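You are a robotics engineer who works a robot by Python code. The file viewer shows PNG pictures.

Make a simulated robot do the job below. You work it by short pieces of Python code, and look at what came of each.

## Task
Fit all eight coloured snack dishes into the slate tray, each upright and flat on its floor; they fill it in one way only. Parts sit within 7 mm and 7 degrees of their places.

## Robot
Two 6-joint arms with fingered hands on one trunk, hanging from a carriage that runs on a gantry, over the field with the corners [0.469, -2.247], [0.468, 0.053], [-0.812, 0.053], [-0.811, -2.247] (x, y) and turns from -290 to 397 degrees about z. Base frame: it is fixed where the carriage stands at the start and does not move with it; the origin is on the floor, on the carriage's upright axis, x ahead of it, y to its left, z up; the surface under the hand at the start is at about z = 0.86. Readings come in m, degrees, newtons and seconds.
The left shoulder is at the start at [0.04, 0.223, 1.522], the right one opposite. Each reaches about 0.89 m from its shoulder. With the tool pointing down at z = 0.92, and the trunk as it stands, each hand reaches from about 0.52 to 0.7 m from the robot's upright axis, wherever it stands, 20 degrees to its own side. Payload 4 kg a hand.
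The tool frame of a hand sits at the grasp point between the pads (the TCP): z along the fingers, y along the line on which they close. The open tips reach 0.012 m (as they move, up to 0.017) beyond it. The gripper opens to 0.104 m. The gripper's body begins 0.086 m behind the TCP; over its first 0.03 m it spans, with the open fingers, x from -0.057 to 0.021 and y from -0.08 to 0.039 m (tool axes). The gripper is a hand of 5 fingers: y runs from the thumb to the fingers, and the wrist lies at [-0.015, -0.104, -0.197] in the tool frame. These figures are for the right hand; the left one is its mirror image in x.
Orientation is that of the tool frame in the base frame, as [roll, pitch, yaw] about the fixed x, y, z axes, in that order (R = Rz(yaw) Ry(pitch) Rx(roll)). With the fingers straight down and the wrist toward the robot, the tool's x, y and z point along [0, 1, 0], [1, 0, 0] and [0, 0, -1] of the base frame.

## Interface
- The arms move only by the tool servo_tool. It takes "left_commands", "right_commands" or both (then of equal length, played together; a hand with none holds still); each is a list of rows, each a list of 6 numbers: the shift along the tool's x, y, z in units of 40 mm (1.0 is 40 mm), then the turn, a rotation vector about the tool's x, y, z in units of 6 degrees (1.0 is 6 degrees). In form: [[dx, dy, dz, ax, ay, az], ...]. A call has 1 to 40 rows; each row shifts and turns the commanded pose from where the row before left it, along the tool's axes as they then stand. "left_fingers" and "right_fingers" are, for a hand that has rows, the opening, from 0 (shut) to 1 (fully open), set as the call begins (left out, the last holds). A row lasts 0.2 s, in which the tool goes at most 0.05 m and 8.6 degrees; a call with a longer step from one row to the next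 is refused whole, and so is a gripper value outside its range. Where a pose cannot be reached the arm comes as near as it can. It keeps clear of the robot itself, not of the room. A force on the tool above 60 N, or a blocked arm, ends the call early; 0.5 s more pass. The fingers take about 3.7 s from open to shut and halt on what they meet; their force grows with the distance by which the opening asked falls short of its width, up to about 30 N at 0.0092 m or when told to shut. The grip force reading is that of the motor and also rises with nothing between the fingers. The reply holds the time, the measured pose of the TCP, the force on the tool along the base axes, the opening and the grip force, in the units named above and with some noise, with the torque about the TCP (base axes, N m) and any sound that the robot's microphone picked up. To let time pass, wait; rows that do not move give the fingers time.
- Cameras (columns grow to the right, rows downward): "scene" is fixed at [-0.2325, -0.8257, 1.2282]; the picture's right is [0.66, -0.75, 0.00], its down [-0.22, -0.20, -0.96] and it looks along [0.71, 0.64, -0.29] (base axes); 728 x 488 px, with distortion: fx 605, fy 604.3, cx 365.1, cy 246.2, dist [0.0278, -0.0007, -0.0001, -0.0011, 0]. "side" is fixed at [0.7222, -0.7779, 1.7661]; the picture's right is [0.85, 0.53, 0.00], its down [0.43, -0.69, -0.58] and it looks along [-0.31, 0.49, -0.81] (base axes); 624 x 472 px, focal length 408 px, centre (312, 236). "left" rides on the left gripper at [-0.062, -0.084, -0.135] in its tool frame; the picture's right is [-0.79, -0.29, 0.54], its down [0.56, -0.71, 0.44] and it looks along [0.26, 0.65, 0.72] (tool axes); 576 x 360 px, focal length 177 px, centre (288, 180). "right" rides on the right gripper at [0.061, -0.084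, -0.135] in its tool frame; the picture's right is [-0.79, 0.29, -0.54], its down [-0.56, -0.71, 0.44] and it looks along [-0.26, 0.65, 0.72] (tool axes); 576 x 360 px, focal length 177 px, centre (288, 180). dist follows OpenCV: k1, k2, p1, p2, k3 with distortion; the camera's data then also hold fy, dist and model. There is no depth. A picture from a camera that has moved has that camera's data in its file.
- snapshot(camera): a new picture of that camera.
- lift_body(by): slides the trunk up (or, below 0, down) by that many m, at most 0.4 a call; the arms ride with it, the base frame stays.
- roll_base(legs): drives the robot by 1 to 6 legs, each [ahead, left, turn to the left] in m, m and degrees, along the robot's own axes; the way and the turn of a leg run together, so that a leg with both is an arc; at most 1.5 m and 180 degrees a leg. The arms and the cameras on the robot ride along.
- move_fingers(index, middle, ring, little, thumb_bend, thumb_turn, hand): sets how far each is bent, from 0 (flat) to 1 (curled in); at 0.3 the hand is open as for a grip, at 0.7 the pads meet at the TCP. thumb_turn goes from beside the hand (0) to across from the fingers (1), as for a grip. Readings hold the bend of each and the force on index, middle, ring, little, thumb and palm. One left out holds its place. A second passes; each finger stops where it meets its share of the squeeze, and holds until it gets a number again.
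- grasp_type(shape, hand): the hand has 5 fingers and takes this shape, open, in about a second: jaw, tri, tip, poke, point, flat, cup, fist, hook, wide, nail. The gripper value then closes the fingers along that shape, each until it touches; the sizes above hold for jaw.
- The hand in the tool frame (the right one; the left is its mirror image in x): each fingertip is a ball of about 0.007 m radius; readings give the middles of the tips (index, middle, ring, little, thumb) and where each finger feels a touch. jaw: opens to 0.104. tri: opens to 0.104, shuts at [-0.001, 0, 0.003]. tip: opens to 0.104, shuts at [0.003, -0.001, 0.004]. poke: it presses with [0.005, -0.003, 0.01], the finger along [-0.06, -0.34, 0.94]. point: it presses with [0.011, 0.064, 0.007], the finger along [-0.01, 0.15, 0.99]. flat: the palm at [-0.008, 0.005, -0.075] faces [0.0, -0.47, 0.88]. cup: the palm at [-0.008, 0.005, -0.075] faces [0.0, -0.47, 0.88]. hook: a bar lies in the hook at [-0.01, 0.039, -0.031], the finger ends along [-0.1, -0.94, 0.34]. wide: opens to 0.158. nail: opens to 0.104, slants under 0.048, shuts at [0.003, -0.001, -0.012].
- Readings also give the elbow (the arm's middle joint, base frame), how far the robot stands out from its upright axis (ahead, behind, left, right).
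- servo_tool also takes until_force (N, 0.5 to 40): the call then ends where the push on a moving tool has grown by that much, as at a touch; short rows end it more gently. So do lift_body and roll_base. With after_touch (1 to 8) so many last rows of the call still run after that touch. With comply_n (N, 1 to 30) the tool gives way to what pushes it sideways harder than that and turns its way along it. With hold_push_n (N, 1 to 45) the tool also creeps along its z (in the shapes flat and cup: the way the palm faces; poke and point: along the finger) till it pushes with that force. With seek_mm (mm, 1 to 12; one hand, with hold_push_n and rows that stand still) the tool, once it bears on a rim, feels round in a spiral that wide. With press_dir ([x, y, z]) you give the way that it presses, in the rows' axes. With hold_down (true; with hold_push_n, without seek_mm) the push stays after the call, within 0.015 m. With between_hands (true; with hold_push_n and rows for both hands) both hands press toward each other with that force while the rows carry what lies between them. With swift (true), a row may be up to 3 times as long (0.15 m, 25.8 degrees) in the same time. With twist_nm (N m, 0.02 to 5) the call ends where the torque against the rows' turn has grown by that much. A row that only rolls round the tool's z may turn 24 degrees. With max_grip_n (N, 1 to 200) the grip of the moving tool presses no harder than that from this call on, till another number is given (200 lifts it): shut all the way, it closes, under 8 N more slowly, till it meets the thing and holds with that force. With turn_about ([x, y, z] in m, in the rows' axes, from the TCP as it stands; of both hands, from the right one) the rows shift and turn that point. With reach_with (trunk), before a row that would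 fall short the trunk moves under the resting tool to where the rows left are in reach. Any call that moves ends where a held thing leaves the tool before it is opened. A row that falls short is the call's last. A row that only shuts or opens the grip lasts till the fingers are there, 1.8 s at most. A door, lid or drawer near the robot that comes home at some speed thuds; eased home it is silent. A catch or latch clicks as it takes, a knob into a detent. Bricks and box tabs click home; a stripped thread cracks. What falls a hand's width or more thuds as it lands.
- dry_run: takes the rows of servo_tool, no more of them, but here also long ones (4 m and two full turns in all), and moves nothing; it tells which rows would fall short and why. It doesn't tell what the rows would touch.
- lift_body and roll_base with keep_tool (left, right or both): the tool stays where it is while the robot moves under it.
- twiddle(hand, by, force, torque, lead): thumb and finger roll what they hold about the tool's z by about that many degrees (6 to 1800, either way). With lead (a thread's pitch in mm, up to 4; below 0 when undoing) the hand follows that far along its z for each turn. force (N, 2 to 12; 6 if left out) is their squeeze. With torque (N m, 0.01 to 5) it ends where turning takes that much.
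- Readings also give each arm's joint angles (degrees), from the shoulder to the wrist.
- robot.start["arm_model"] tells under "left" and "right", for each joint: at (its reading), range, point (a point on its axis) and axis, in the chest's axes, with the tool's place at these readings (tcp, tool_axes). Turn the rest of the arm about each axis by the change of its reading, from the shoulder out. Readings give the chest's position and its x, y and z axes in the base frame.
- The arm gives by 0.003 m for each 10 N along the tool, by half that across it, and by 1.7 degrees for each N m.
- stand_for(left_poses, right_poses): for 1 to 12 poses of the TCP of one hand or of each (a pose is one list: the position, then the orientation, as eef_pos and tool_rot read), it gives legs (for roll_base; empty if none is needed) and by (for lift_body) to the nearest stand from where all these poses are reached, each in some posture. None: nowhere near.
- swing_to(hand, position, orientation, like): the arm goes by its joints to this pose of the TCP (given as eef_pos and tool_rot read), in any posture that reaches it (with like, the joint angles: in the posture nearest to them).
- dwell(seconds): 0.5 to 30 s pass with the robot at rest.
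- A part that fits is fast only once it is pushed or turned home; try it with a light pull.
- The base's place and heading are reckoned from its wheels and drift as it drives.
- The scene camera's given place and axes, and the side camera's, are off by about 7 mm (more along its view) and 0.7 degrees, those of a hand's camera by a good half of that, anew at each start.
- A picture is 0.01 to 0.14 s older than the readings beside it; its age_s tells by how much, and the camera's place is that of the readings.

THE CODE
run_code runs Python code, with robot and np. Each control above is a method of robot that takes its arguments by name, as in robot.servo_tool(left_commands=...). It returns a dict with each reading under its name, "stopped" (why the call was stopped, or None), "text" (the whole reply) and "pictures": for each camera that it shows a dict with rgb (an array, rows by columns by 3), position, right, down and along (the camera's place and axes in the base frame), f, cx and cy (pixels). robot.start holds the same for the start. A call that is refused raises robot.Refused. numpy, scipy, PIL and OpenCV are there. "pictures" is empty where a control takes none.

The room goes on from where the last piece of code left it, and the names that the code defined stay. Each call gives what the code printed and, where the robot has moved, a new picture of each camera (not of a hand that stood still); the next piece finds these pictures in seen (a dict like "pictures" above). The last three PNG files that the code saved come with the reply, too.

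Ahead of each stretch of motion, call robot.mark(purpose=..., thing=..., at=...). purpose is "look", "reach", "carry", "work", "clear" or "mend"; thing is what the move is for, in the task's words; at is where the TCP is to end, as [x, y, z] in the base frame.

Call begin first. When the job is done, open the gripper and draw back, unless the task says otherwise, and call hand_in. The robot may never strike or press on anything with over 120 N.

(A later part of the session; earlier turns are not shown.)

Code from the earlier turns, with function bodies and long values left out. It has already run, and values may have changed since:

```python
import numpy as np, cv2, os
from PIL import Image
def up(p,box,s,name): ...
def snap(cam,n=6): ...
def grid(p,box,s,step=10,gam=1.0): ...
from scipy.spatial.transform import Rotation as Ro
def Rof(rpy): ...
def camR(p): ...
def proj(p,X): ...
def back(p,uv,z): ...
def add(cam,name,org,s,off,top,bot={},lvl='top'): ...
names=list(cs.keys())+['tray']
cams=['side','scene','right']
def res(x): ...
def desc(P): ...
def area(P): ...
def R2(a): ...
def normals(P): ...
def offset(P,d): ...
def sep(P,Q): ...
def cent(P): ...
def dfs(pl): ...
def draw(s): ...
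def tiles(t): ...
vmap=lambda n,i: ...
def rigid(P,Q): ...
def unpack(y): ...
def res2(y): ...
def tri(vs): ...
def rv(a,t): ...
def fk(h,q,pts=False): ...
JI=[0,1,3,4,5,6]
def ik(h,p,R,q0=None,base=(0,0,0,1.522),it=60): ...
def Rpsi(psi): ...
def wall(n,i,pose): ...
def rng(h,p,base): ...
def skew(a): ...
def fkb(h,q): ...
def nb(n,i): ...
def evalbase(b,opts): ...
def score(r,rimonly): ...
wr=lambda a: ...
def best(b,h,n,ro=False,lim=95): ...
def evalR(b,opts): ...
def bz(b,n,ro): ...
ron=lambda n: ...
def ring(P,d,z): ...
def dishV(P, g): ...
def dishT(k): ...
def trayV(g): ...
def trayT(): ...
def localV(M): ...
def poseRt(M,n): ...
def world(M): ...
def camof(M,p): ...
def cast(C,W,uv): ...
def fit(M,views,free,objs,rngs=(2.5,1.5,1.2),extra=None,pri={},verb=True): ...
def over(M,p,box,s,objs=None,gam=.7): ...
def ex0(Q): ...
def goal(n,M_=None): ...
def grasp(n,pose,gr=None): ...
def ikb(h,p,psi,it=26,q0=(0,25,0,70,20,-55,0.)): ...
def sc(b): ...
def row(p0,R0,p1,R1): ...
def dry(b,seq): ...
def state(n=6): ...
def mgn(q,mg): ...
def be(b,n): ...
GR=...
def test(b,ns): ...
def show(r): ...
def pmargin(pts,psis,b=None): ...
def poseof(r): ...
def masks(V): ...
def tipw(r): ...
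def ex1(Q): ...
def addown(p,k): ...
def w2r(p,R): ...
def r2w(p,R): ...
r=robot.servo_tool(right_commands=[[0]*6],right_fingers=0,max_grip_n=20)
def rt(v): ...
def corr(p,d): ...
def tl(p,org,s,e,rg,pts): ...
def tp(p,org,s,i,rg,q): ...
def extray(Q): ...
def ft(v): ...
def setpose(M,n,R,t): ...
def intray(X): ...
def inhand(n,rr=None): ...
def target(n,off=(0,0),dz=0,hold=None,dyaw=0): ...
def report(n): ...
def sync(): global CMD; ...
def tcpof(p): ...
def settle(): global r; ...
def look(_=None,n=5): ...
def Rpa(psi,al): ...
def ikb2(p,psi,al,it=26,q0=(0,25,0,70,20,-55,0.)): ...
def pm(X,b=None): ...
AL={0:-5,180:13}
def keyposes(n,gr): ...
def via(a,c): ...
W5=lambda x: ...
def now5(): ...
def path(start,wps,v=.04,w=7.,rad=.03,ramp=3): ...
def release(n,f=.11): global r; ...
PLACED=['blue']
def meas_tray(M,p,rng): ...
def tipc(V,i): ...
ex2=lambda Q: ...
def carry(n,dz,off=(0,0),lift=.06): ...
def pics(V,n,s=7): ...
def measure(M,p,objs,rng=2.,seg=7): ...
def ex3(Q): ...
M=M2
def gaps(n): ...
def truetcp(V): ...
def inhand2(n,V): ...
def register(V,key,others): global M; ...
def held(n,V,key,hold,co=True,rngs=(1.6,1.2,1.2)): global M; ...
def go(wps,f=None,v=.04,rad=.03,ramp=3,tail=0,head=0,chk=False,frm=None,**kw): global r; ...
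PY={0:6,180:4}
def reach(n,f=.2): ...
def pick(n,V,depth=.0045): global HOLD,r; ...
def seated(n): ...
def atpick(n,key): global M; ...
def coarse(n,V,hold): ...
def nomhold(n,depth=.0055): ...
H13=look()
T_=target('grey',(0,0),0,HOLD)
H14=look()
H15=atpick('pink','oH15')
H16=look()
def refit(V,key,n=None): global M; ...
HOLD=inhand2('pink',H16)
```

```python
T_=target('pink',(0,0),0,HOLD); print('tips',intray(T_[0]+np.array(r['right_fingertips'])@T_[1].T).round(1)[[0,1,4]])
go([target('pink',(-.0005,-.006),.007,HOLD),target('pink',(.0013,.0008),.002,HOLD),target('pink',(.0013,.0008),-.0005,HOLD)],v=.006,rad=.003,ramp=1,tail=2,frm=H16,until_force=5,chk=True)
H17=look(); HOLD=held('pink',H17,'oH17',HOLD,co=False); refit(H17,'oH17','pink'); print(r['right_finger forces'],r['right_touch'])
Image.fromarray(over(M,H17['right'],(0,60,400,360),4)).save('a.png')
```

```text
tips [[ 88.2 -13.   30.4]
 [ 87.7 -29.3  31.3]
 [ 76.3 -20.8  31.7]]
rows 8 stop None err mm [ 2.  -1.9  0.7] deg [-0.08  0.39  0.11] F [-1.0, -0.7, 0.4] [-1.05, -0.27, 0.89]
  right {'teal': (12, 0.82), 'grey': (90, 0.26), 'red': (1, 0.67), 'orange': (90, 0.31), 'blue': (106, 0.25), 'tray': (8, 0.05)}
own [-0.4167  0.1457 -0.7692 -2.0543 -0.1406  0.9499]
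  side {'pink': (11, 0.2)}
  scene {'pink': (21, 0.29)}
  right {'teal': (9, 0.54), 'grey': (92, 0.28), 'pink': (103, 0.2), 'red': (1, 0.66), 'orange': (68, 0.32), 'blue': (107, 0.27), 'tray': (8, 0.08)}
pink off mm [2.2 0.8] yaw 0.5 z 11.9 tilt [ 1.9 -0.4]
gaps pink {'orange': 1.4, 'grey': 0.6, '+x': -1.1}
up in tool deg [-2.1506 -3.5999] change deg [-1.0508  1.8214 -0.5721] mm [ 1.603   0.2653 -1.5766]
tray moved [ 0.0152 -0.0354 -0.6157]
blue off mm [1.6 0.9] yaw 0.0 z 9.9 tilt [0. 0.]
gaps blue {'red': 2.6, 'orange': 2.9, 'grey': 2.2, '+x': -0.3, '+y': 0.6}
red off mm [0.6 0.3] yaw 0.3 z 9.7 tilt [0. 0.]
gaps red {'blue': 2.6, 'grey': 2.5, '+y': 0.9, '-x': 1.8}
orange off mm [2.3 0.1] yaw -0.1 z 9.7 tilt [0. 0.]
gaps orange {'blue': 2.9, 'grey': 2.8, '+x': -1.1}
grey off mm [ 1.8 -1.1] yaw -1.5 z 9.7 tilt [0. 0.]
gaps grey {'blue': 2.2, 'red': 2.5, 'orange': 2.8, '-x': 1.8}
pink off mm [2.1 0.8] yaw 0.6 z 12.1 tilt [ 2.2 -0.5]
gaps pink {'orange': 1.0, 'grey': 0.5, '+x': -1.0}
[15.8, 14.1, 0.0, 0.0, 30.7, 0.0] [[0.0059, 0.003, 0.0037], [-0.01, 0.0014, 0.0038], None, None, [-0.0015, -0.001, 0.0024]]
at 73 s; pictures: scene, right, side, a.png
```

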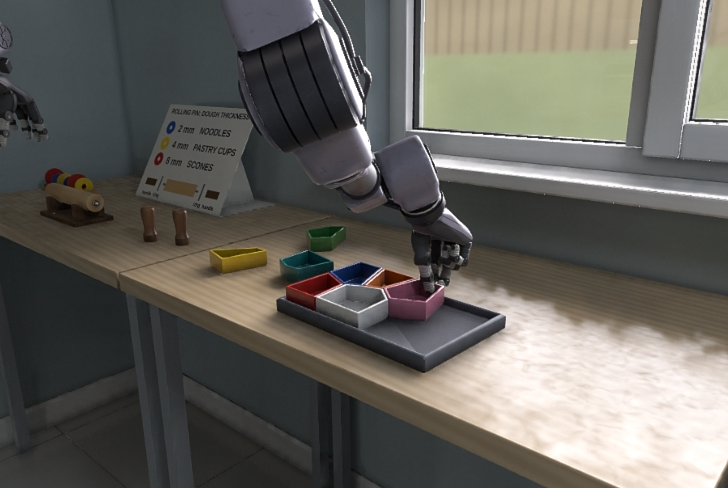

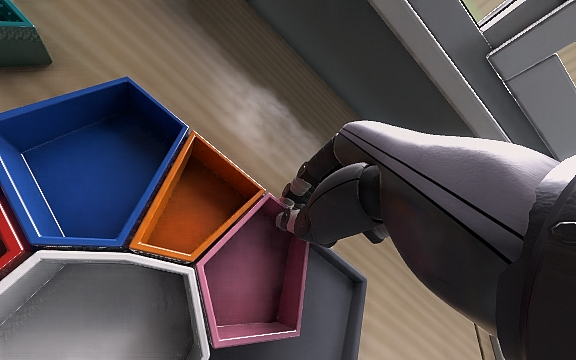

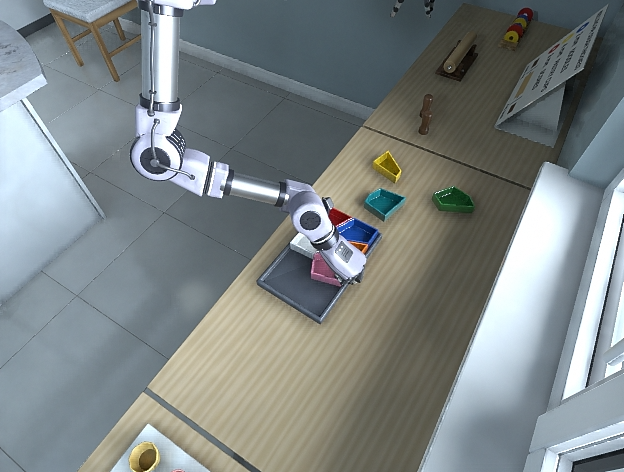

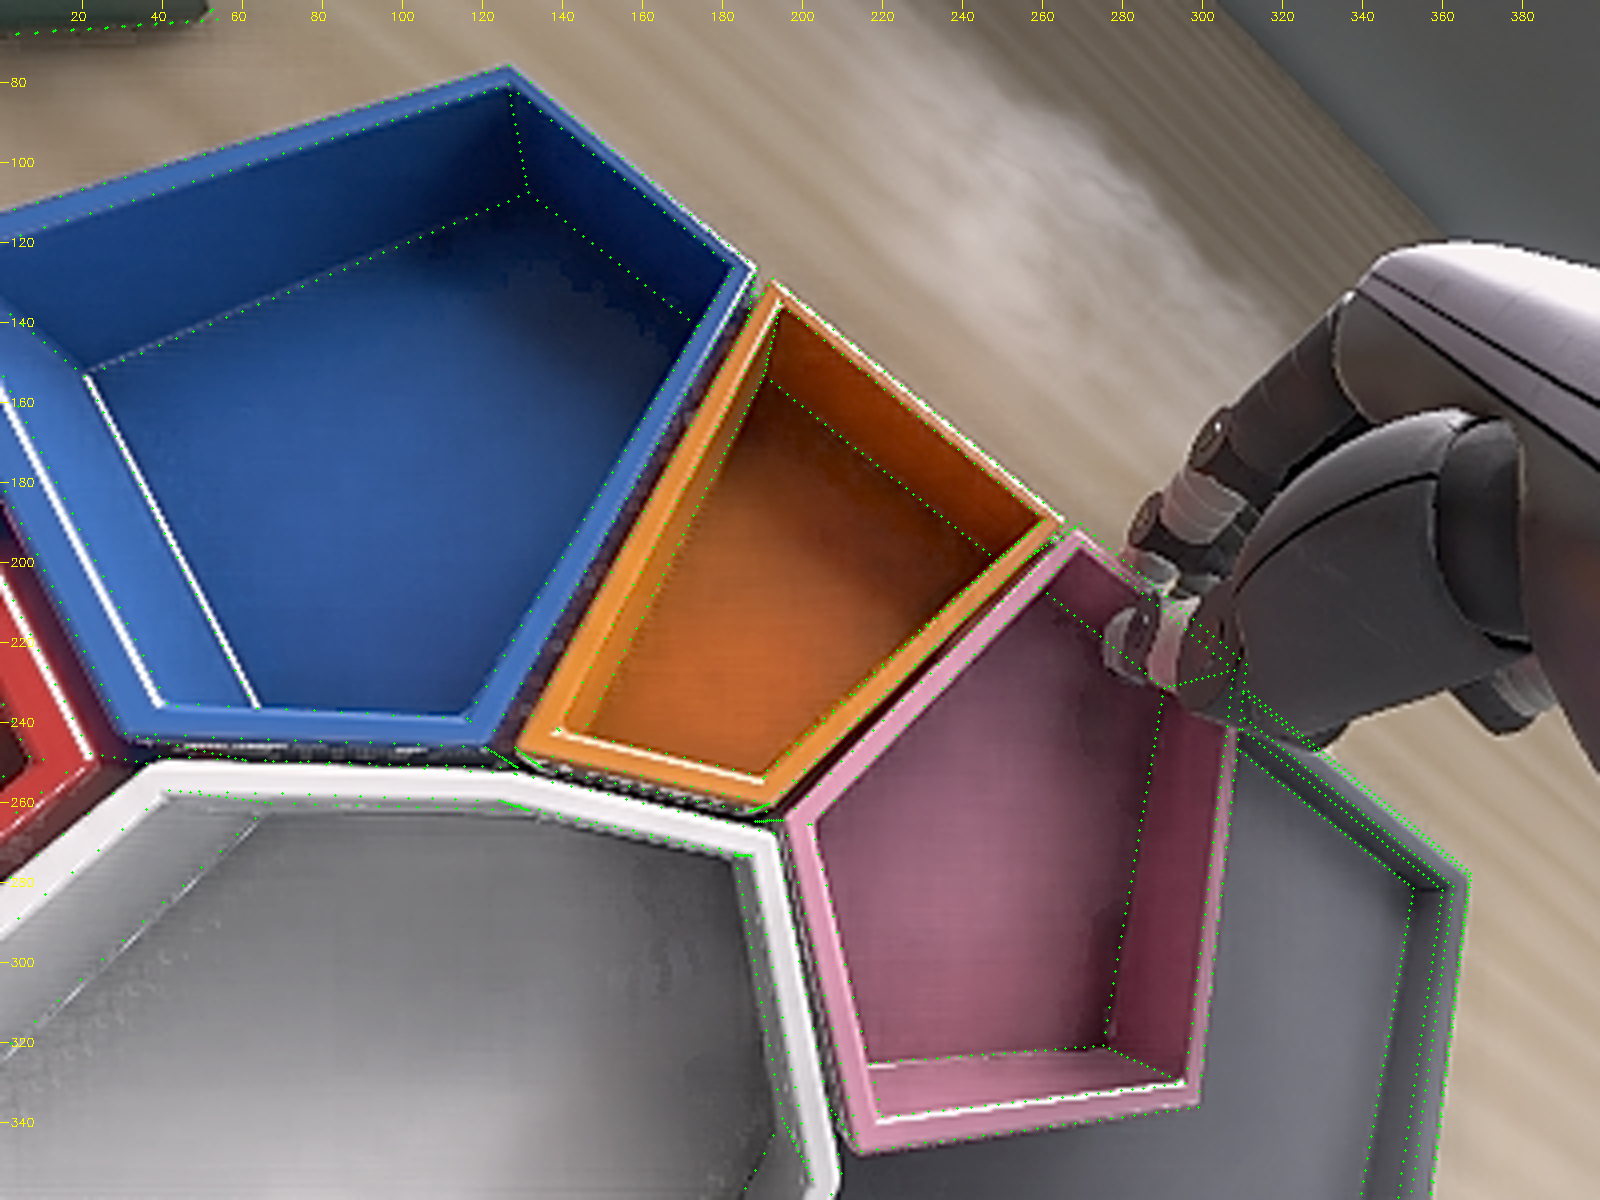

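```python
release('pink',.1); seated('pink'); PY[180]=3; AL[180]=16; reach('green',.17); H18=atpick('green','oH18'); print(r['right_joint angles'])
Q=fit(M,[H18['scene'],H18['side']],{'pink':None},['pink'],rngs=(2,1.3)); print(Q['pink'][3]*1000,np.degrees(Q['pink'][4:]))
```

```text
open 0.009 [0.1, 0.0, 0.1, 0.1, 0.1, 0.0] [-0.1, -0.6, 0.0]
rows 3 stop None err mm [-1.2  0.7 -0.6] deg [-0.33 -0.27 -0.07] F [-0.5, -0.3, -0.3] None
via [ 0.5704 -0.124   0.9328 48.2037  6.6425] [32. 31. 30. 29. 30. 29. 28. 25. 23. 20. 18. 16. 15.]
rows 14 stop None err mm [ 1.7 -1.4  0.4] deg [-0.12  0.36 -0.29] F [0.7, -0.3, 0.2] None
  right {'yellow': (45, 0.41), 'green': (18, 0.35)}
own [ 0.3945  1.1636 -0.1734 -0.5149  0.2684  0.1336]
  side {'green': (13, 0.09), 'pink': (27, 0.14)}
  scene {'green': (10, 0.14), 'pink': (36, 0.23)}
  right {'yellow': (44, 0.32), 'green': (18, 0.13)}
moved [ 1.115   0.1244 -4.4277]
pink off mm [ 2.4 -0.2] yaw 0.2 z 9.7 tilt [0. 0.]
gaps pink {'orange': 2.1, 'grey': 1.3, '+x': -1.1}
[17.0, 0.3, 0.0, 61.8, 30.4, -31.2, -38.0]
  scene {'pink': (33, 0.14)}
  side {'pink': (28, 0.11)}
9.831548149518433 [-0.2782 -0.0484]
at 79 s; pictures: scene, right, side, b.png
```

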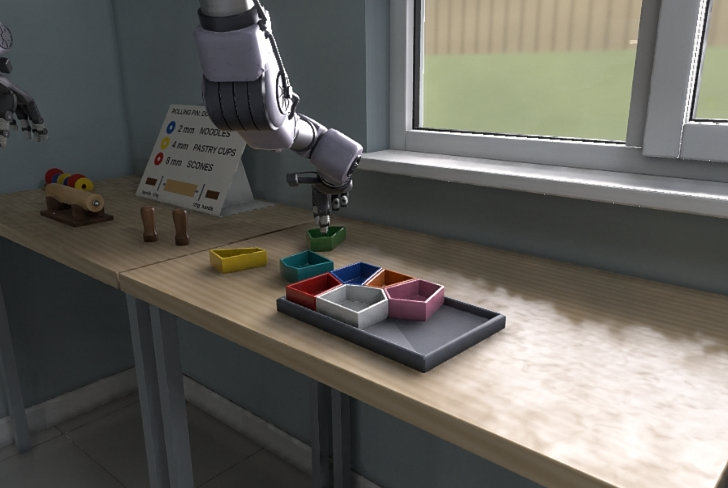

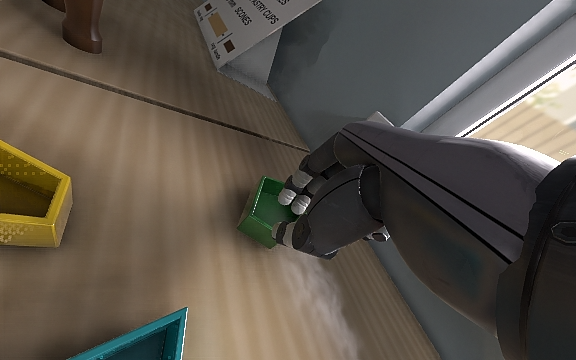

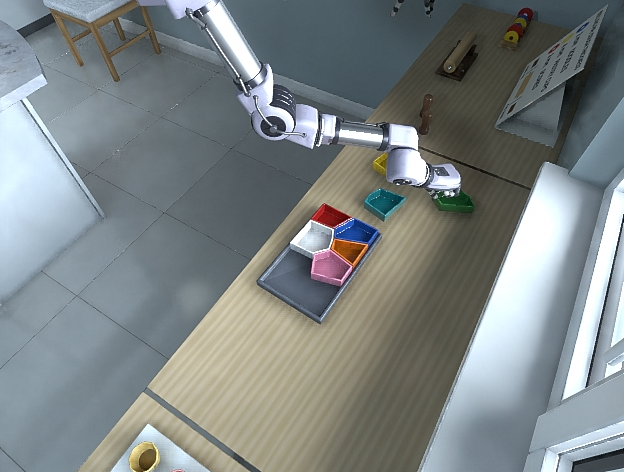

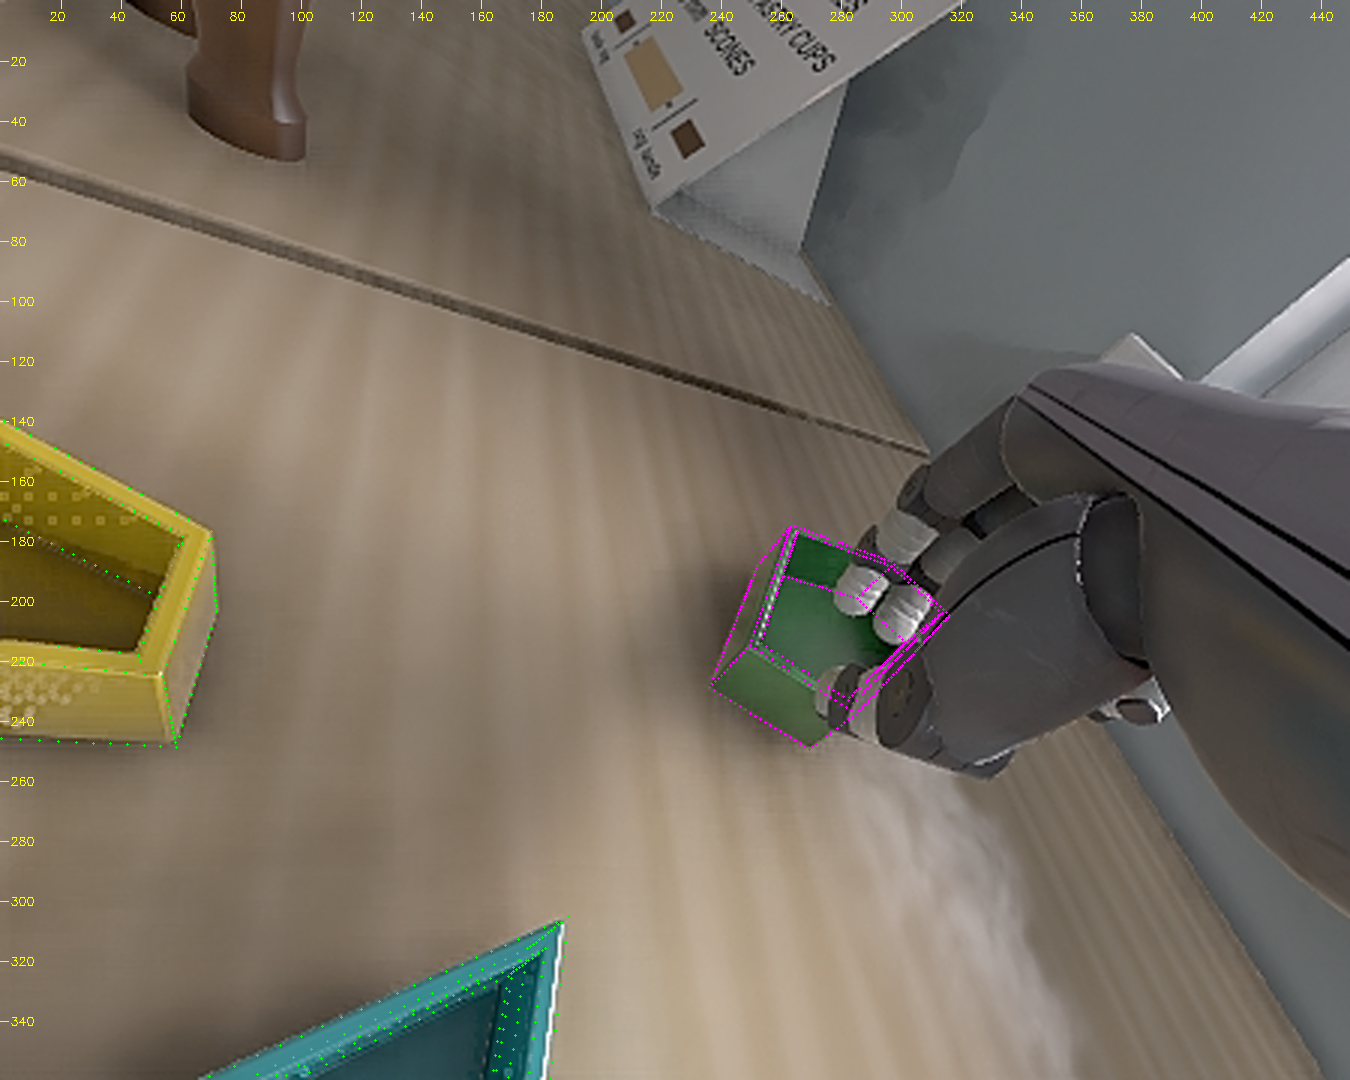

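```python
pick('green',H18,depth=.003); carry('green',.026,off=(-.003,-.012),lift=.075)
H19=look(); HOLD=held('green',H19,'oH19',HOLD); pics(H19,'green')
T_=target('green',(0,0),0,HOLD); print('tips',intray(T_[0]+np.array(r['right_fingertips'])@T_[1].T).round(1)[[0,1,4]])
```

```text
rows 4 stop None err mm [-0.   1.4 -0.9] deg [ 0.11 -0.12  0.11] F [-0.4, 0.2, 0.6] None
grip 30.2 [14.8, 13.0, 0.1, 0.1, 28.0, 0.0] [[0.0055, 0.0022, 0.0028], [-0.0101, 0.0016, 0.002], None, None, [-0.001, -0.0029, 0.0028]] [0.08, 0.1, 0.04] err [-0.8595  2.5279 -0.7195]
via [ 0.4851 -0.1653  0.9634 16.0364 16.081 ] [12. 12. 12. 13. 13. 14. 15. 14. 13. 12. 13. 14. 14.]
rows 20 stop None err mm [ 0.1  1.4 -0.6] deg [-0.05 -0.18  0.08] F [-0.6, -1.1, -1.8] None
  right {'teal': (57, 0.17), 'grey': (74, 0.13), 'pink': (21, 0.14), 'red': (72, 0.39), 'orange': (26, 0.15), 'blue': (40, 0.16), 'tray': (20, 0.37)}
own [-0.0835  0.3672 -1.0804 -2.2066  0.716   1.2793]
coarse [ 2.3  1.3 -2.   0.1  1.  -0.1]
coarse [ 2.3  1.9 -1.6  0.5  0.8 -0.3]
  side {'green': (15, 0.14)}
  scene {'green': (26, 0.08)}
  right {'teal': (58, 0.17), 'green': (19, 0.17), 'grey': (74, 0.13), 'pink': (21, 0.15), 'red': (70, 0.42), 'orange': (27, 0.17), 'blue': (40, 0.17), 'tray': (20, 0.36)}
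green off mm [-2.7 -8.5] yaw -0.9 z 33.8 tilt [0.2 1.9]
gaps green {'grey': 8.9, 'pink': 9.6, '-x': -1.4}
up in tool deg [-0.0713 18.0566] change deg [ 1.9748 -0.0001  0.8704] mm [2.2129 1.172  1.9448]
tips [[-76.7 -38.9  35.3]
 [-77.2 -55.2  36. ]
 [-90.3 -46.1  33.5]]
at 86 s; pictures: scene, right, side, b.png
```

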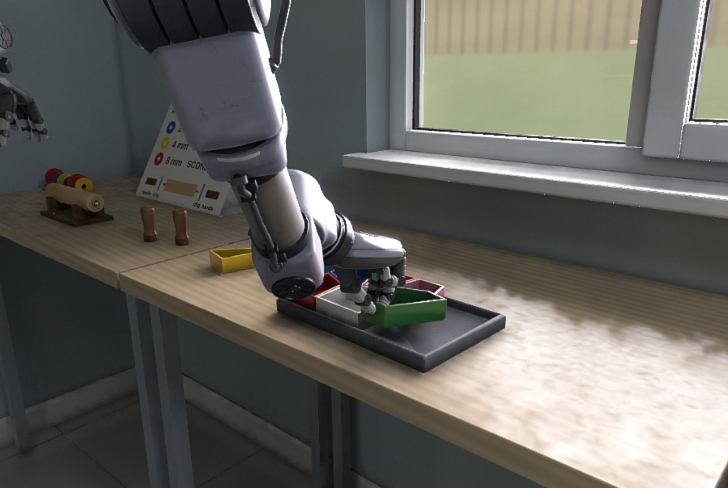

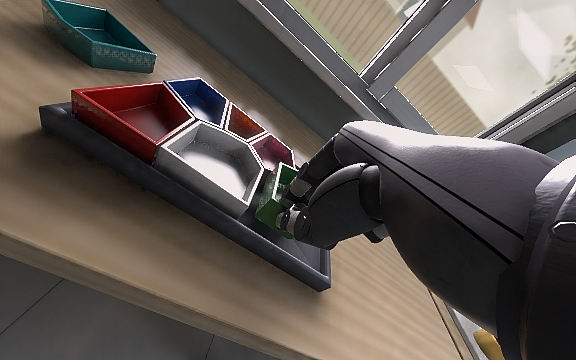

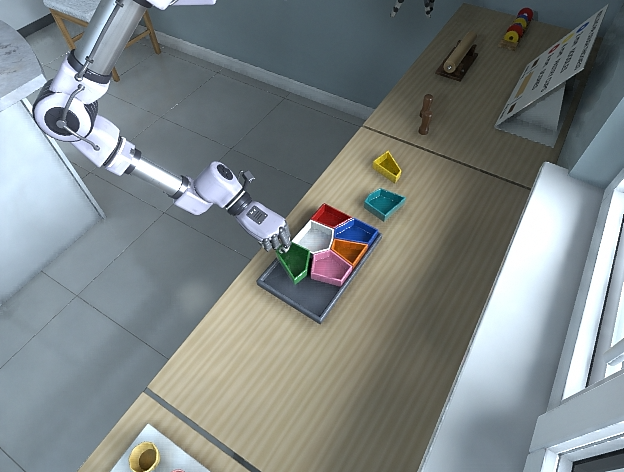

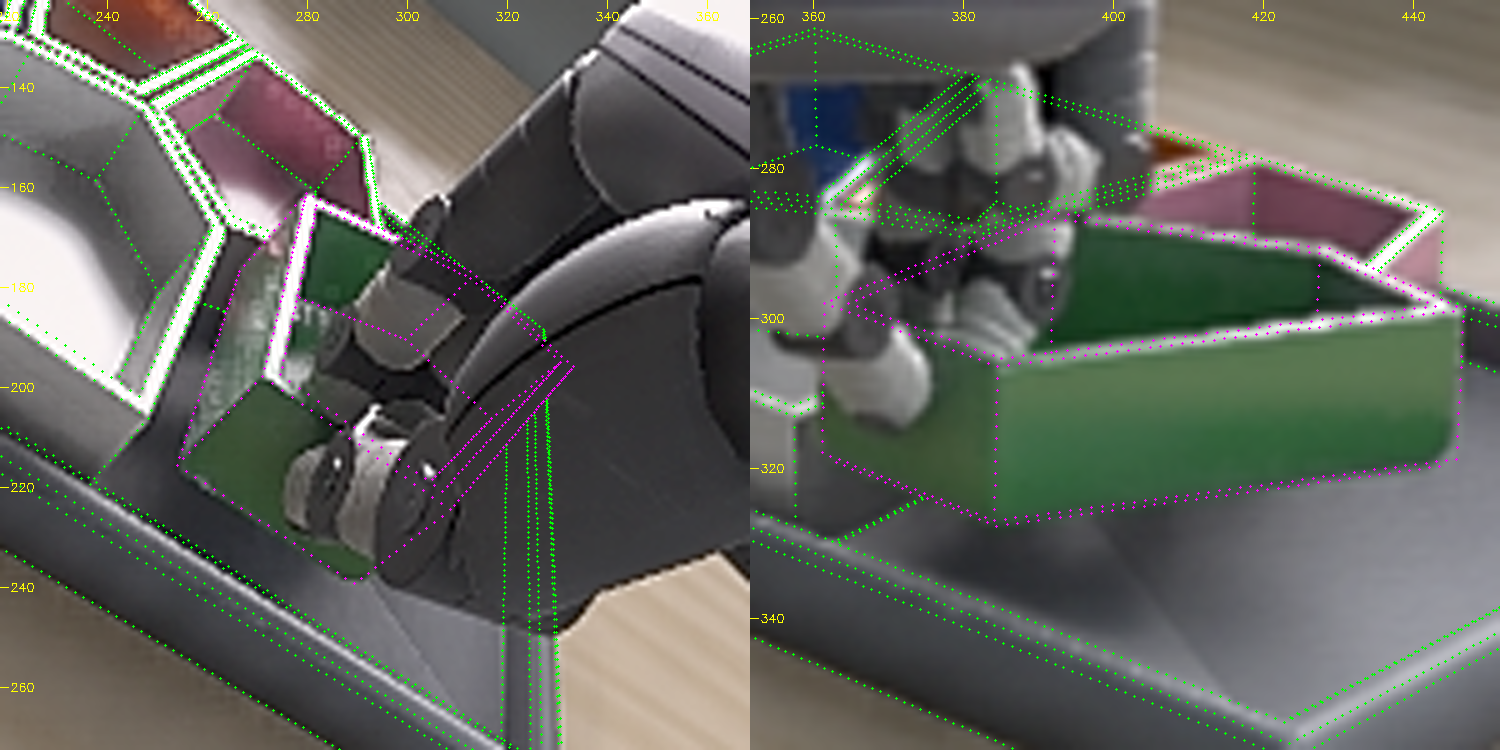

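```python
go([target('green',(.0015,-.006),.016,HOLD),target('green',(.0012,-.004),.006,HOLD),target('green',(.0005,.0012),.002,HOLD),target('green',(.0005,.0012),-.0005,HOLD)],v=.006,rad=.003,ramp=1,tail=2,frm=H19,until_force=5,chk=True)
H20=look(); HOLD=held('green',H20,'oH20',HOLD,co=False); refit(H20,'oH20','green'); pics(H20,'green')
```

```text
rows 8 stop None err mm [ 2.2 -0.8  0.7] deg [-0.29 -0.01 -0.  ] F [-0.6, -0.4, -1.3] [0.15, -0.21, -1.23]
  right {'teal': (47, 0.18), 'grey': (79, 0.14), 'pink': (18, 0.19), 'red': (70, 0.31), 'orange': (23, 0.22), 'blue': (42, 0.24), 'tray': (19, 0.3)}
own [ 0.0626 -0.1734 -0.5317 -0.768  -2.5908  1.2522]
  side {'green': (12, 0.21)}
  scene {'green': (25, 0.19)}
  right {'teal': (45, 0.19), 'green': (10, 0.27), 'grey': (74, 0.13), 'pink': (18, 0.2), 'red': (65, 0.3), 'orange': (23, 0.24), 'blue': (42, 0.24), 'tray': (19, 0.27)}
green off mm [0.9 0.3] yaw -0.8 z 10.4 tilt [-0.2  0. ]
gaps green {'grey': 0.3, 'pink': 2.7, '-x': 2.0}
up in tool deg [-0.0302 18.0144] change deg [-0.0414 -0.3028  0.7973] mm [-0.5348 -1.1809 -0.9151]
tray moved [-0.0078 -0.083  -1.3006]
blue off mm [1.1 1.4] yaw -0.0 z 9.9 tilt [0. 0.]
gaps blue {'red': 1.5, 'orange': 3.0, 'grey': 1.7, '+x': 0.2, '+y': 0.1}
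red off mm [ 0.9 -0.3] yaw 0.4 z 9.7 tilt [0. 0.]
gaps red {'blue': 1.5, 'grey': 1.3, '+y': 1.5, '-x': 2.1}
orange off mm [2.1 0.7] yaw 0.1 z 9.7 tilt [0. 0.]
gaps orange {'blue': 3.0, 'grey': 2.4, 'pink': 2.5, '+x': -0.9}
grey off mm [ 1.9 -0.4] yaw -1.0 z 9.7 tilt [0. 0.]
gaps grey {'blue': 1.7, 'red': 1.3, 'orange': 2.4, 'pink': 1.7, '-x': 2.3}
pink off mm [ 2.4 -0.1] yaw 0.4 z 9.7 tilt [0. 0.]
gaps pink {'orange': 2.5, 'grey': 1.7, '+x': -1.2}
green off mm [1.2 0.6] yaw -1.0 z 10.3 tilt [-0.2 -0.2]
gaps green {'grey': 1.0, 'pink': 2.2, '-x': 2.3}
at 88 s; pictures: scene, right, side, b.png
```

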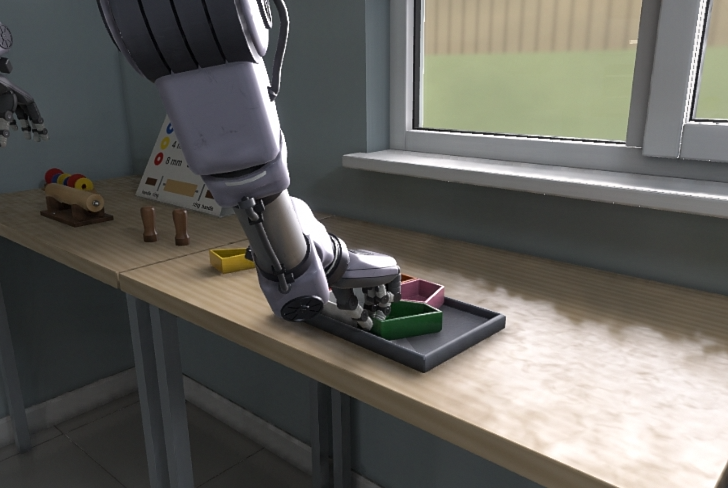

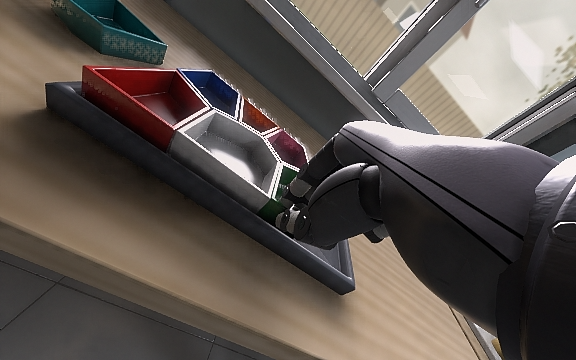

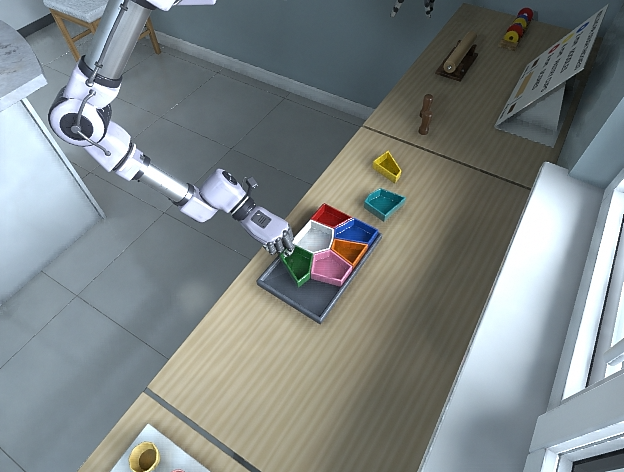

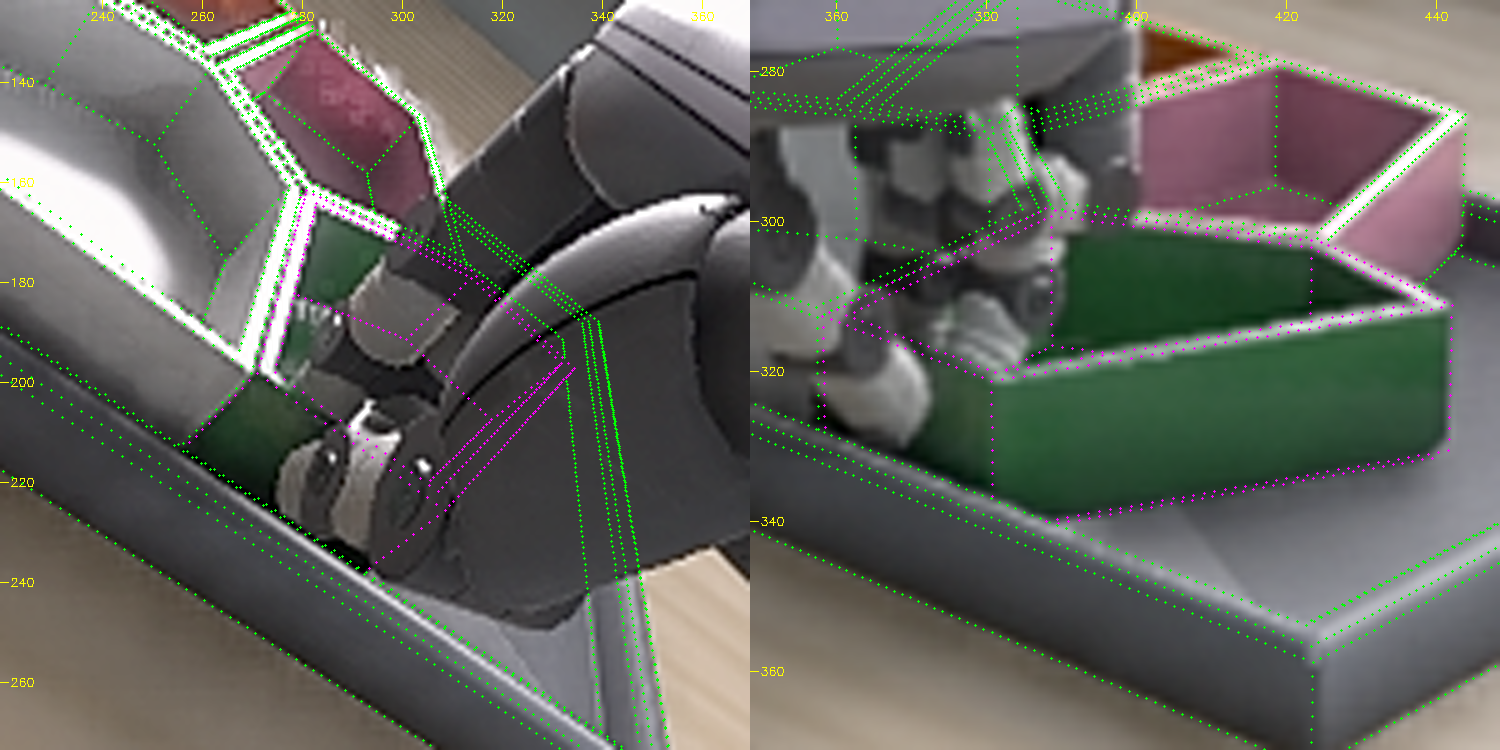

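```python
release('green',.1); seated('green')
def kp(n,gr,al=None):
    a=grasp(n,M[n],gr); c=grasp(n,goal(n),gr); l=AL[gr[1]] if al is None else al; d=PY[gr[1]]
    return np.array([[*a[0],.92,a[1]+d,l],[*a[0],.888,a[1]+d,l],[*a[0],.955,a[1]+d,l],[*c[0],.955,c[1]+d,l],[*c[0],.897,c[1]+d,l]])
for n,gr,al in [('teal',(1,0),-3),('teal',(2,180),17),('yellow',(2,180),13)]:
    X=kp(n,gr,al); q,mg=pm(X); print(n,gr,mg.round(),*q[:,JI].round().astype(int))
    p,R=poseof(r); rows=[]
    for x_ in X:
        p1,R1=w2r(*W5(x_)); rows.append(row(p,R,p1,R1)); p,R=p1,R1
    print(robot.dry_run(right_commands=rows)['text'].split('right fingertips')[0])
```

```text
open 0.0125 [0.1, 0.1, 0.0, 0.0, 0.1, 0.1] [0.1, 0.2, -0.4]
rows 3 stop None err mm [-1.7 -0.1 -0.9] deg [-0.04 -0.06  0.12] F [0.8, 0.2, 0.2] None
teal (1, 0) [ 2.  3.  1. 25. 20.] [  3 -11  75 -38 -55  53] [  4 -10  67 -40 -50  59] [  2 -12  83 -37 -60  49] [-37  42 100   4 -37  60] [-29  32  88   3 -32  49]
right hand would fall short: row 3 (row 3: the arm would meet the robot's body; short by 0.006 m and 0.0 degrees; another posture of the arm reaches the last pose; with reach_with the robot looks for a place from which the rows are in reach)

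teal (2, 180) [29. 28. 31. 30. 22.] [ -7  16  91  65 -51 -67] [ -5  15  82  68 -50 -74] [ -9  18  98  62 -53 -60] [ -25   58   64  134  -66 -118] [  -8   47   42  119  -76 -125]
right hand would fall short: row 1, 2, 3, 4, 5 (row 1: joint 6 at its end (1 is at the shoulder); short by 0.153 m and 43.0 degrees; another posture of the arm reaches the last pose; with reach_with the robot looks for a place from which the rows are in reach)

yellow (2, 180) [ 3.  4.  2. 14. 31.] [ -1 -10  86  32 -53 -60] [  1  -9  79  35 -48 -64] [ -2 -11  94  28 -59 -56] [ -49   66   84  150  -46 -127] [ -35   52   72  131  -55 -122]
right hand would fall short: row 1, 2, 3, 4 (row 1: the arm can't take that pose from this posture; short by 0.267 m and 50.0 degrees; another posture of the arm reaches the last pose; with reach_with the robot looks for a place from which the rows are in reach)
at 91 s; pictures: scene, right, side
```

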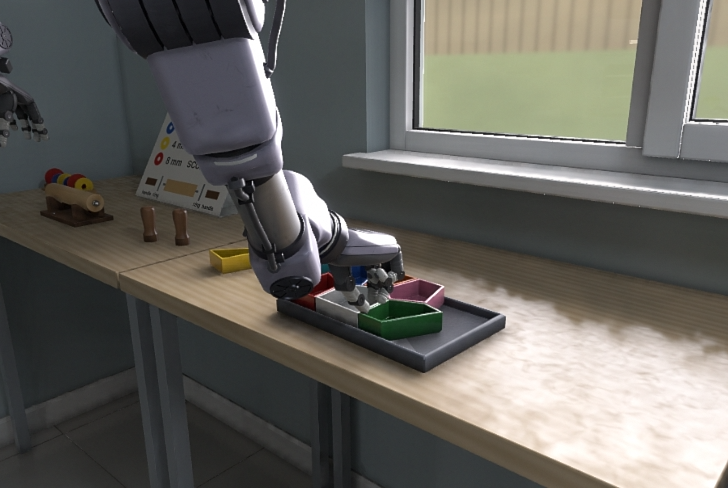

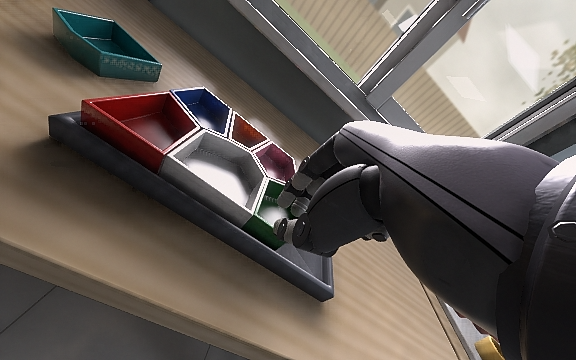

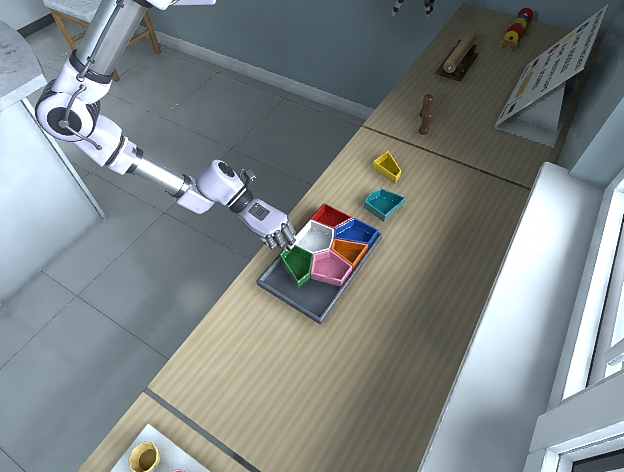

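```python
GR['teal']=(1,0); AL[0]=-3; PY[0]=7.5
def carry(n,dz,off=(0,0),lift=.06,shift=(0,0)):
    T=target(n,off,dz,HOLD); robot.mark(purpose='carry',thing=n+' snack dish',at=[float(z) for z in target(n,(0,0),0,HOLD)[0]])
    s=now5(); s0=s+[0,0,.022,0,0]; e=Ro.from_matrix(T[1]).as_euler('xyz',degrees=True); z=s[2]+lift; s[2]=z; s[:2]+=shift
    m=via(s,np.r_[T[0][:2],z,wr(e[2]-90),wr(180-e[0])])
    go([W5(s0),W5(s),W5(m),(np.r_[T[0][:2],z],T[1]),T],v=.035,rad=[.01,.02,.15,.02],chk=True)
reach('teal'); H21=atpick('teal','oH21'); refit(H21,'oH21'); print(r['right_joint angles'])
```

```text
via [ 0.4415 -0.1783  0.9337 -2.3847  7.5585] [15. 15. 16. 15. 13. 10.  8.  7.  6.  4.  4.  3.  2.]
rows 12 stop None err mm [ 2. -1.  1.] deg [ 0.02  0.21 -0.14] F [0.0, -0.6, -0.2] None
  right {'yellow': (96, 0.34), 'teal': (48, 0.21), 'pink': (37, 0.1), 'red': (3, 0.66), 'orange': (48, 0.11), 'blue': (62, 0.17), 'tray': (17, 0.13)}
own [ 1.8747  0.8089 -0.6816  3.2641 -3.8604 -1.8871]
  side {'teal': (16, 0.23), 'green': (21, 0.22)}
  scene {'teal': (19, 0.28), 'green': (44, 0.19)}
  right {'yellow': (95, 0.32), 'teal': (50, 0.21), 'pink': (37, 0.07), 'red': (3, 0.75), 'orange': (48, 0.1), 'blue': (62, 0.19), 'tray': (16, 0.09)}
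moved [ 0.098  0.23  -5.964]
green off mm [1.2 0.6] yaw 0.2 z 9.7 tilt [0. 0.]
gaps green {'grey': 0.4, 'pink': 2.7, '-x': 2.4}
tray moved [0.0313 0.0098 0.9134]
blue off mm [1.2 1.3] yaw 0.6 z 9.9 tilt [0. 0.]
gaps blue {'red': 2.3, 'orange': 2.7, 'grey': 2.3, '+x': -0.1, '+y': -0.3}
red off mm [0.5 0.1] yaw 0.4 z 9.7 tilt [0. 0.]
gaps red {'blue': 2.3, 'grey': 1.8, '+y': 1.1, '-x': 1.6}
orange off mm [2.  0.4] yaw 0.2 z 9.7 tilt [0. 0.]
gaps orange {'blue': 2.7, 'grey': 2.6, 'pink': 2.5, '+x': -0.8}
grey off mm [ 1.4 -0.3] yaw -0.7 z 9.7 tilt [0. 0.]
gaps grey {'blue': 2.3, 'red': 1.8, 'orange': 2.6, 'pink': 2.4, 'green': 0.7, '-x': 2.1}
pink off mm [ 2.4 -0.2] yaw 0.3 z 9.7 tilt [0. 0.]
gaps pink {'orange': 2.5, 'grey': 2.4, 'green': 2.7, '+x': -1.2}
green off mm [1.1 0.7] yaw 0.2 z 9.7 tilt [0. 0.]
gaps green {'grey': 0.7, 'pink': 2.7, '-x': 2.4}
[3.2, -10.5, 0.0, 75.2, -37.5, -55.2, 52.6]
at 94 s; pictures: scene, right, side, b.png
```

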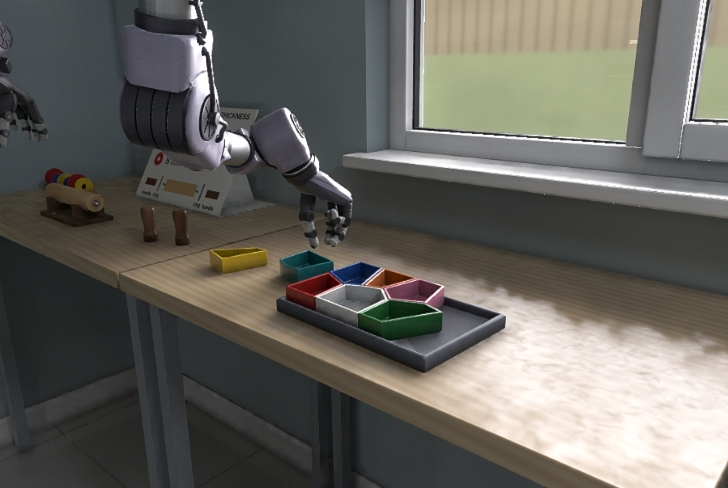

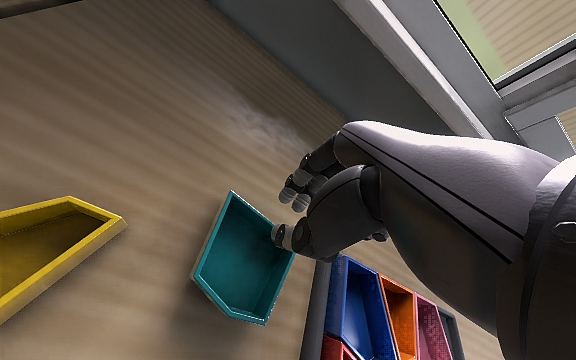

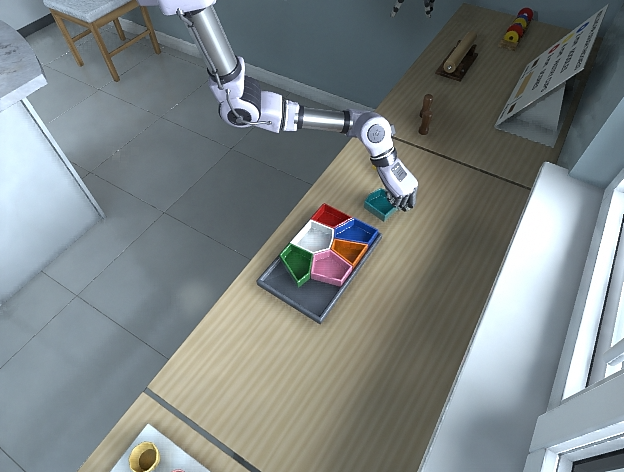

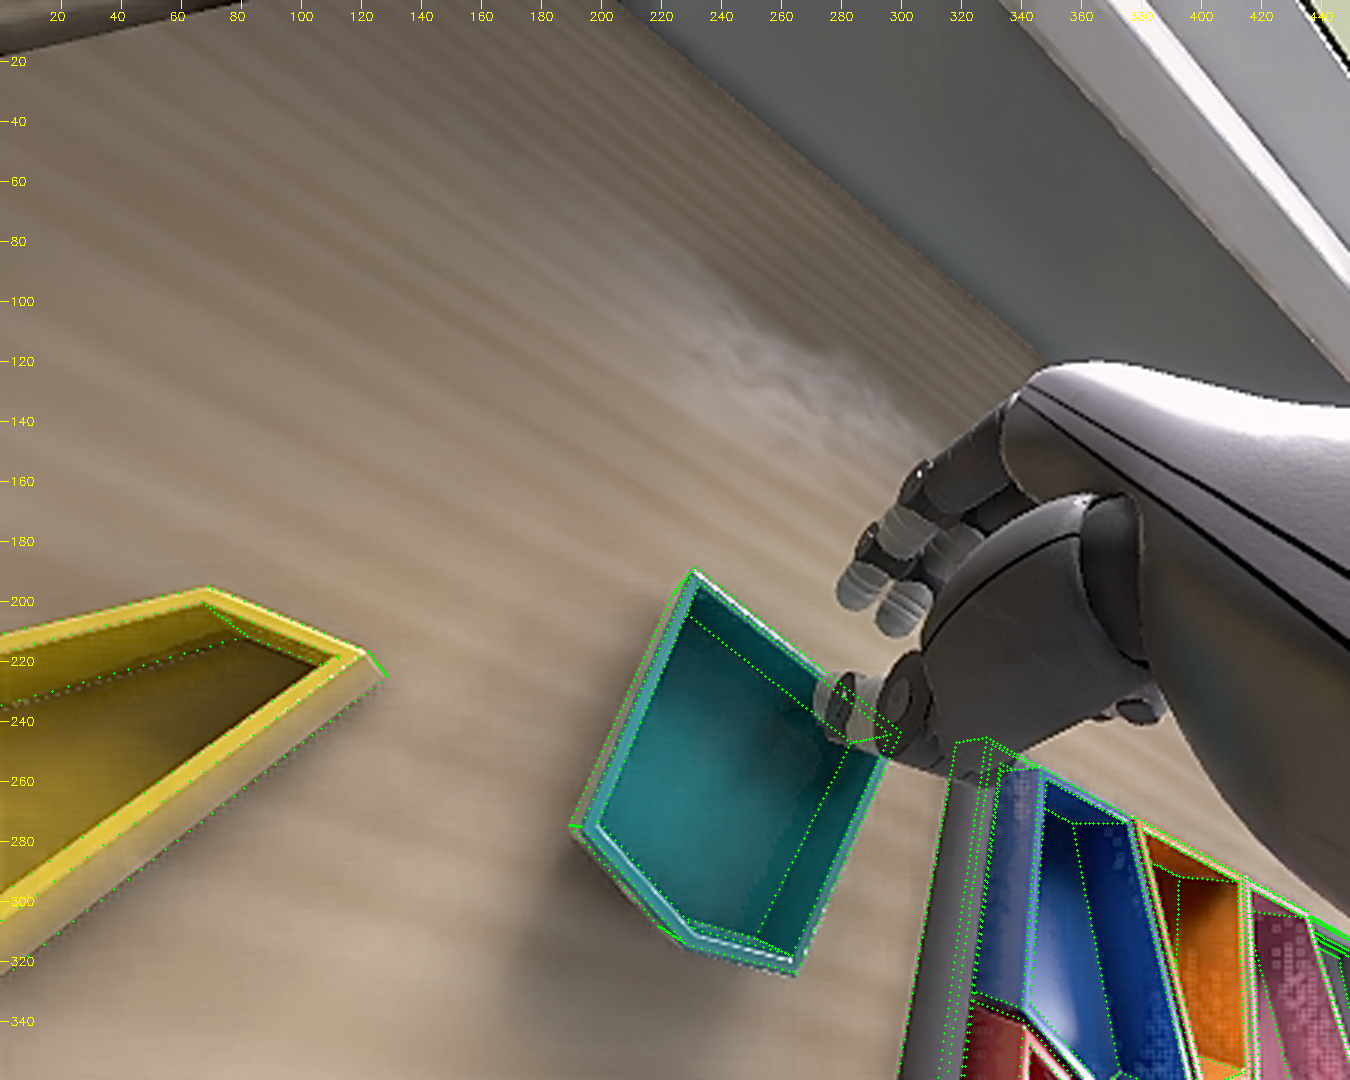

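```python
pick('teal',H21,depth=.004); carry('teal',.021,off=(.006,-.007),lift=.066,shift=(0,-.02))
H22=look(); HOLD=held('teal',H22,'oH22',HOLD); refit(H22,'oH22','teal'); HOLD=inhand2('teal',H22); pics(H22,'teal')
T_=target('teal',(0,0),0,HOLD); print('tips',intray(T_[0]+np.array(r['right_fingertips'])@T_[1].T).round(1)[[0,1,4]])
Image.fromarray(over(M,H22['right'],(0,60,400,360),4)).save('a.png')
```

```text
rows 4 stop None err mm [ 0.4  3.1 -1.4] deg [-0.08  0.17 -0.14] F [-0.3, -0.7, -0.1] None
grip 30.5 [14.4, 14.7, 0.0, 0.1, 29.0, 0.0] [[0.0066, 0.0021, 0.0042], [-0.0094, 0.0003, 0.0041], None, None, [-0.0009, -0.0024, 0.0022]] [-0.01, -0.04, 0.09] err [ 0.2617  2.8657 -1.5977]
via [ 0.526  -0.2186  0.9525 -0.9662 -3.063 ] [ 5.  8. 11. 14. 18. 21. 25. 29. 34. 38. 36. 33. 29.]
rows 15 stop None err mm [-0.5  0.3 -0.3] deg [ 0.13 -0.1  -0.2 ] F [-0.5, -0.2, -0.8] None
  right {'green': (69, 0.48), 'grey': (59, 0.38), 'pink': (124, 0.33), 'orange': (92, 0.21), 'blue': (53, 0.26), 'tray': (2, 1.11)}
own [-0.0186  0.2328  0.4193  0.493  -2.3314  1.0723]
coarse [-0.2 -2.4  2.5 -0.3  0.1  0.5]
coarse [-0.2 -2.4  2.5 -0.3  0.1  0.5]
  side {'teal': (4, 0.27)}
  scene {'teal': (33, 0.11)}
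  right {'teal': (76, 0.12), 'green': (70, 0.53), 'grey': (58, 0.38), 'pink': (120, 0.28), 'orange': (89, 0.22), 'blue': (53, 0.25), 'tray': (2, 0.88)}
teal off mm [ 4.8 -4.5] yaw -1.8 z 30.4 tilt [0.3 1. ]
gaps teal {'pink': 5.8, 'green': 6.3, '+x': -5.2, '-y': -4.1}
up in tool deg [-0.2404 -1.9834] change deg [1.0841 0.2178 1.5725] mm [ 1.9644 -0.3988 -0.3911]
tray moved [ 0.006   0.0313 -0.2156]
blue off mm [1.  0.9] yaw 0.5 z 9.9 tilt [0. 0.]
gaps blue {'red': 2.2, 'orange': 2.6, 'grey': 1.4, '+x': 0.2, '+y': 0.2}
red off mm [0.5 0. ] yaw 0.4 z 9.7 tilt [0. 0.]
gaps red {'blue': 2.2, 'grey': 1.7, '+y': 1.1, '-x': 1.7}
orange off mm [2.1 0.5] yaw 0.4 z 9.7 tilt [0. 0.]
gaps orange {'blue': 2.6, 'grey': 2.4, 'pink': 2.6, '+x': -1.0}
grey off mm [ 1.7 -0.5] yaw -1.2 z 9.7 tilt [0. 0.]
gaps grey {'blue': 1.4, 'red': 1.7, 'orange': 2.4, 'pink': 1.7, 'green': 0.5, '-x': 2.0}
pink off mm [ 2.3 -0.2] yaw 0.3 z 9.7 tilt [0. 0.]
gaps pink {'orange': 2.6, 'grey': 1.7, 'green': 2.2, '+x': -1.1}
green off mm [1.4 0.6] yaw -0.2 z 9.7 tilt [0. 0.]
gaps green {'grey': 0.5, 'pink': 2.2, '-x': 2.7}
teal off mm [ 5.2 -4.5] yaw -1.7 z 30.4 tilt [0.2 1. ]
gaps teal {'pink': 6.0, 'green': 6.6, '+x': -5.5, '-y': -4.0}
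tips [[  87.1  -88.6   32.4]
 [  88.1 -104.2   31.1]
 [  75.1  -95.7   34.1]]
at 100 s; pictures: scene, right, side, b.png, a.png
```

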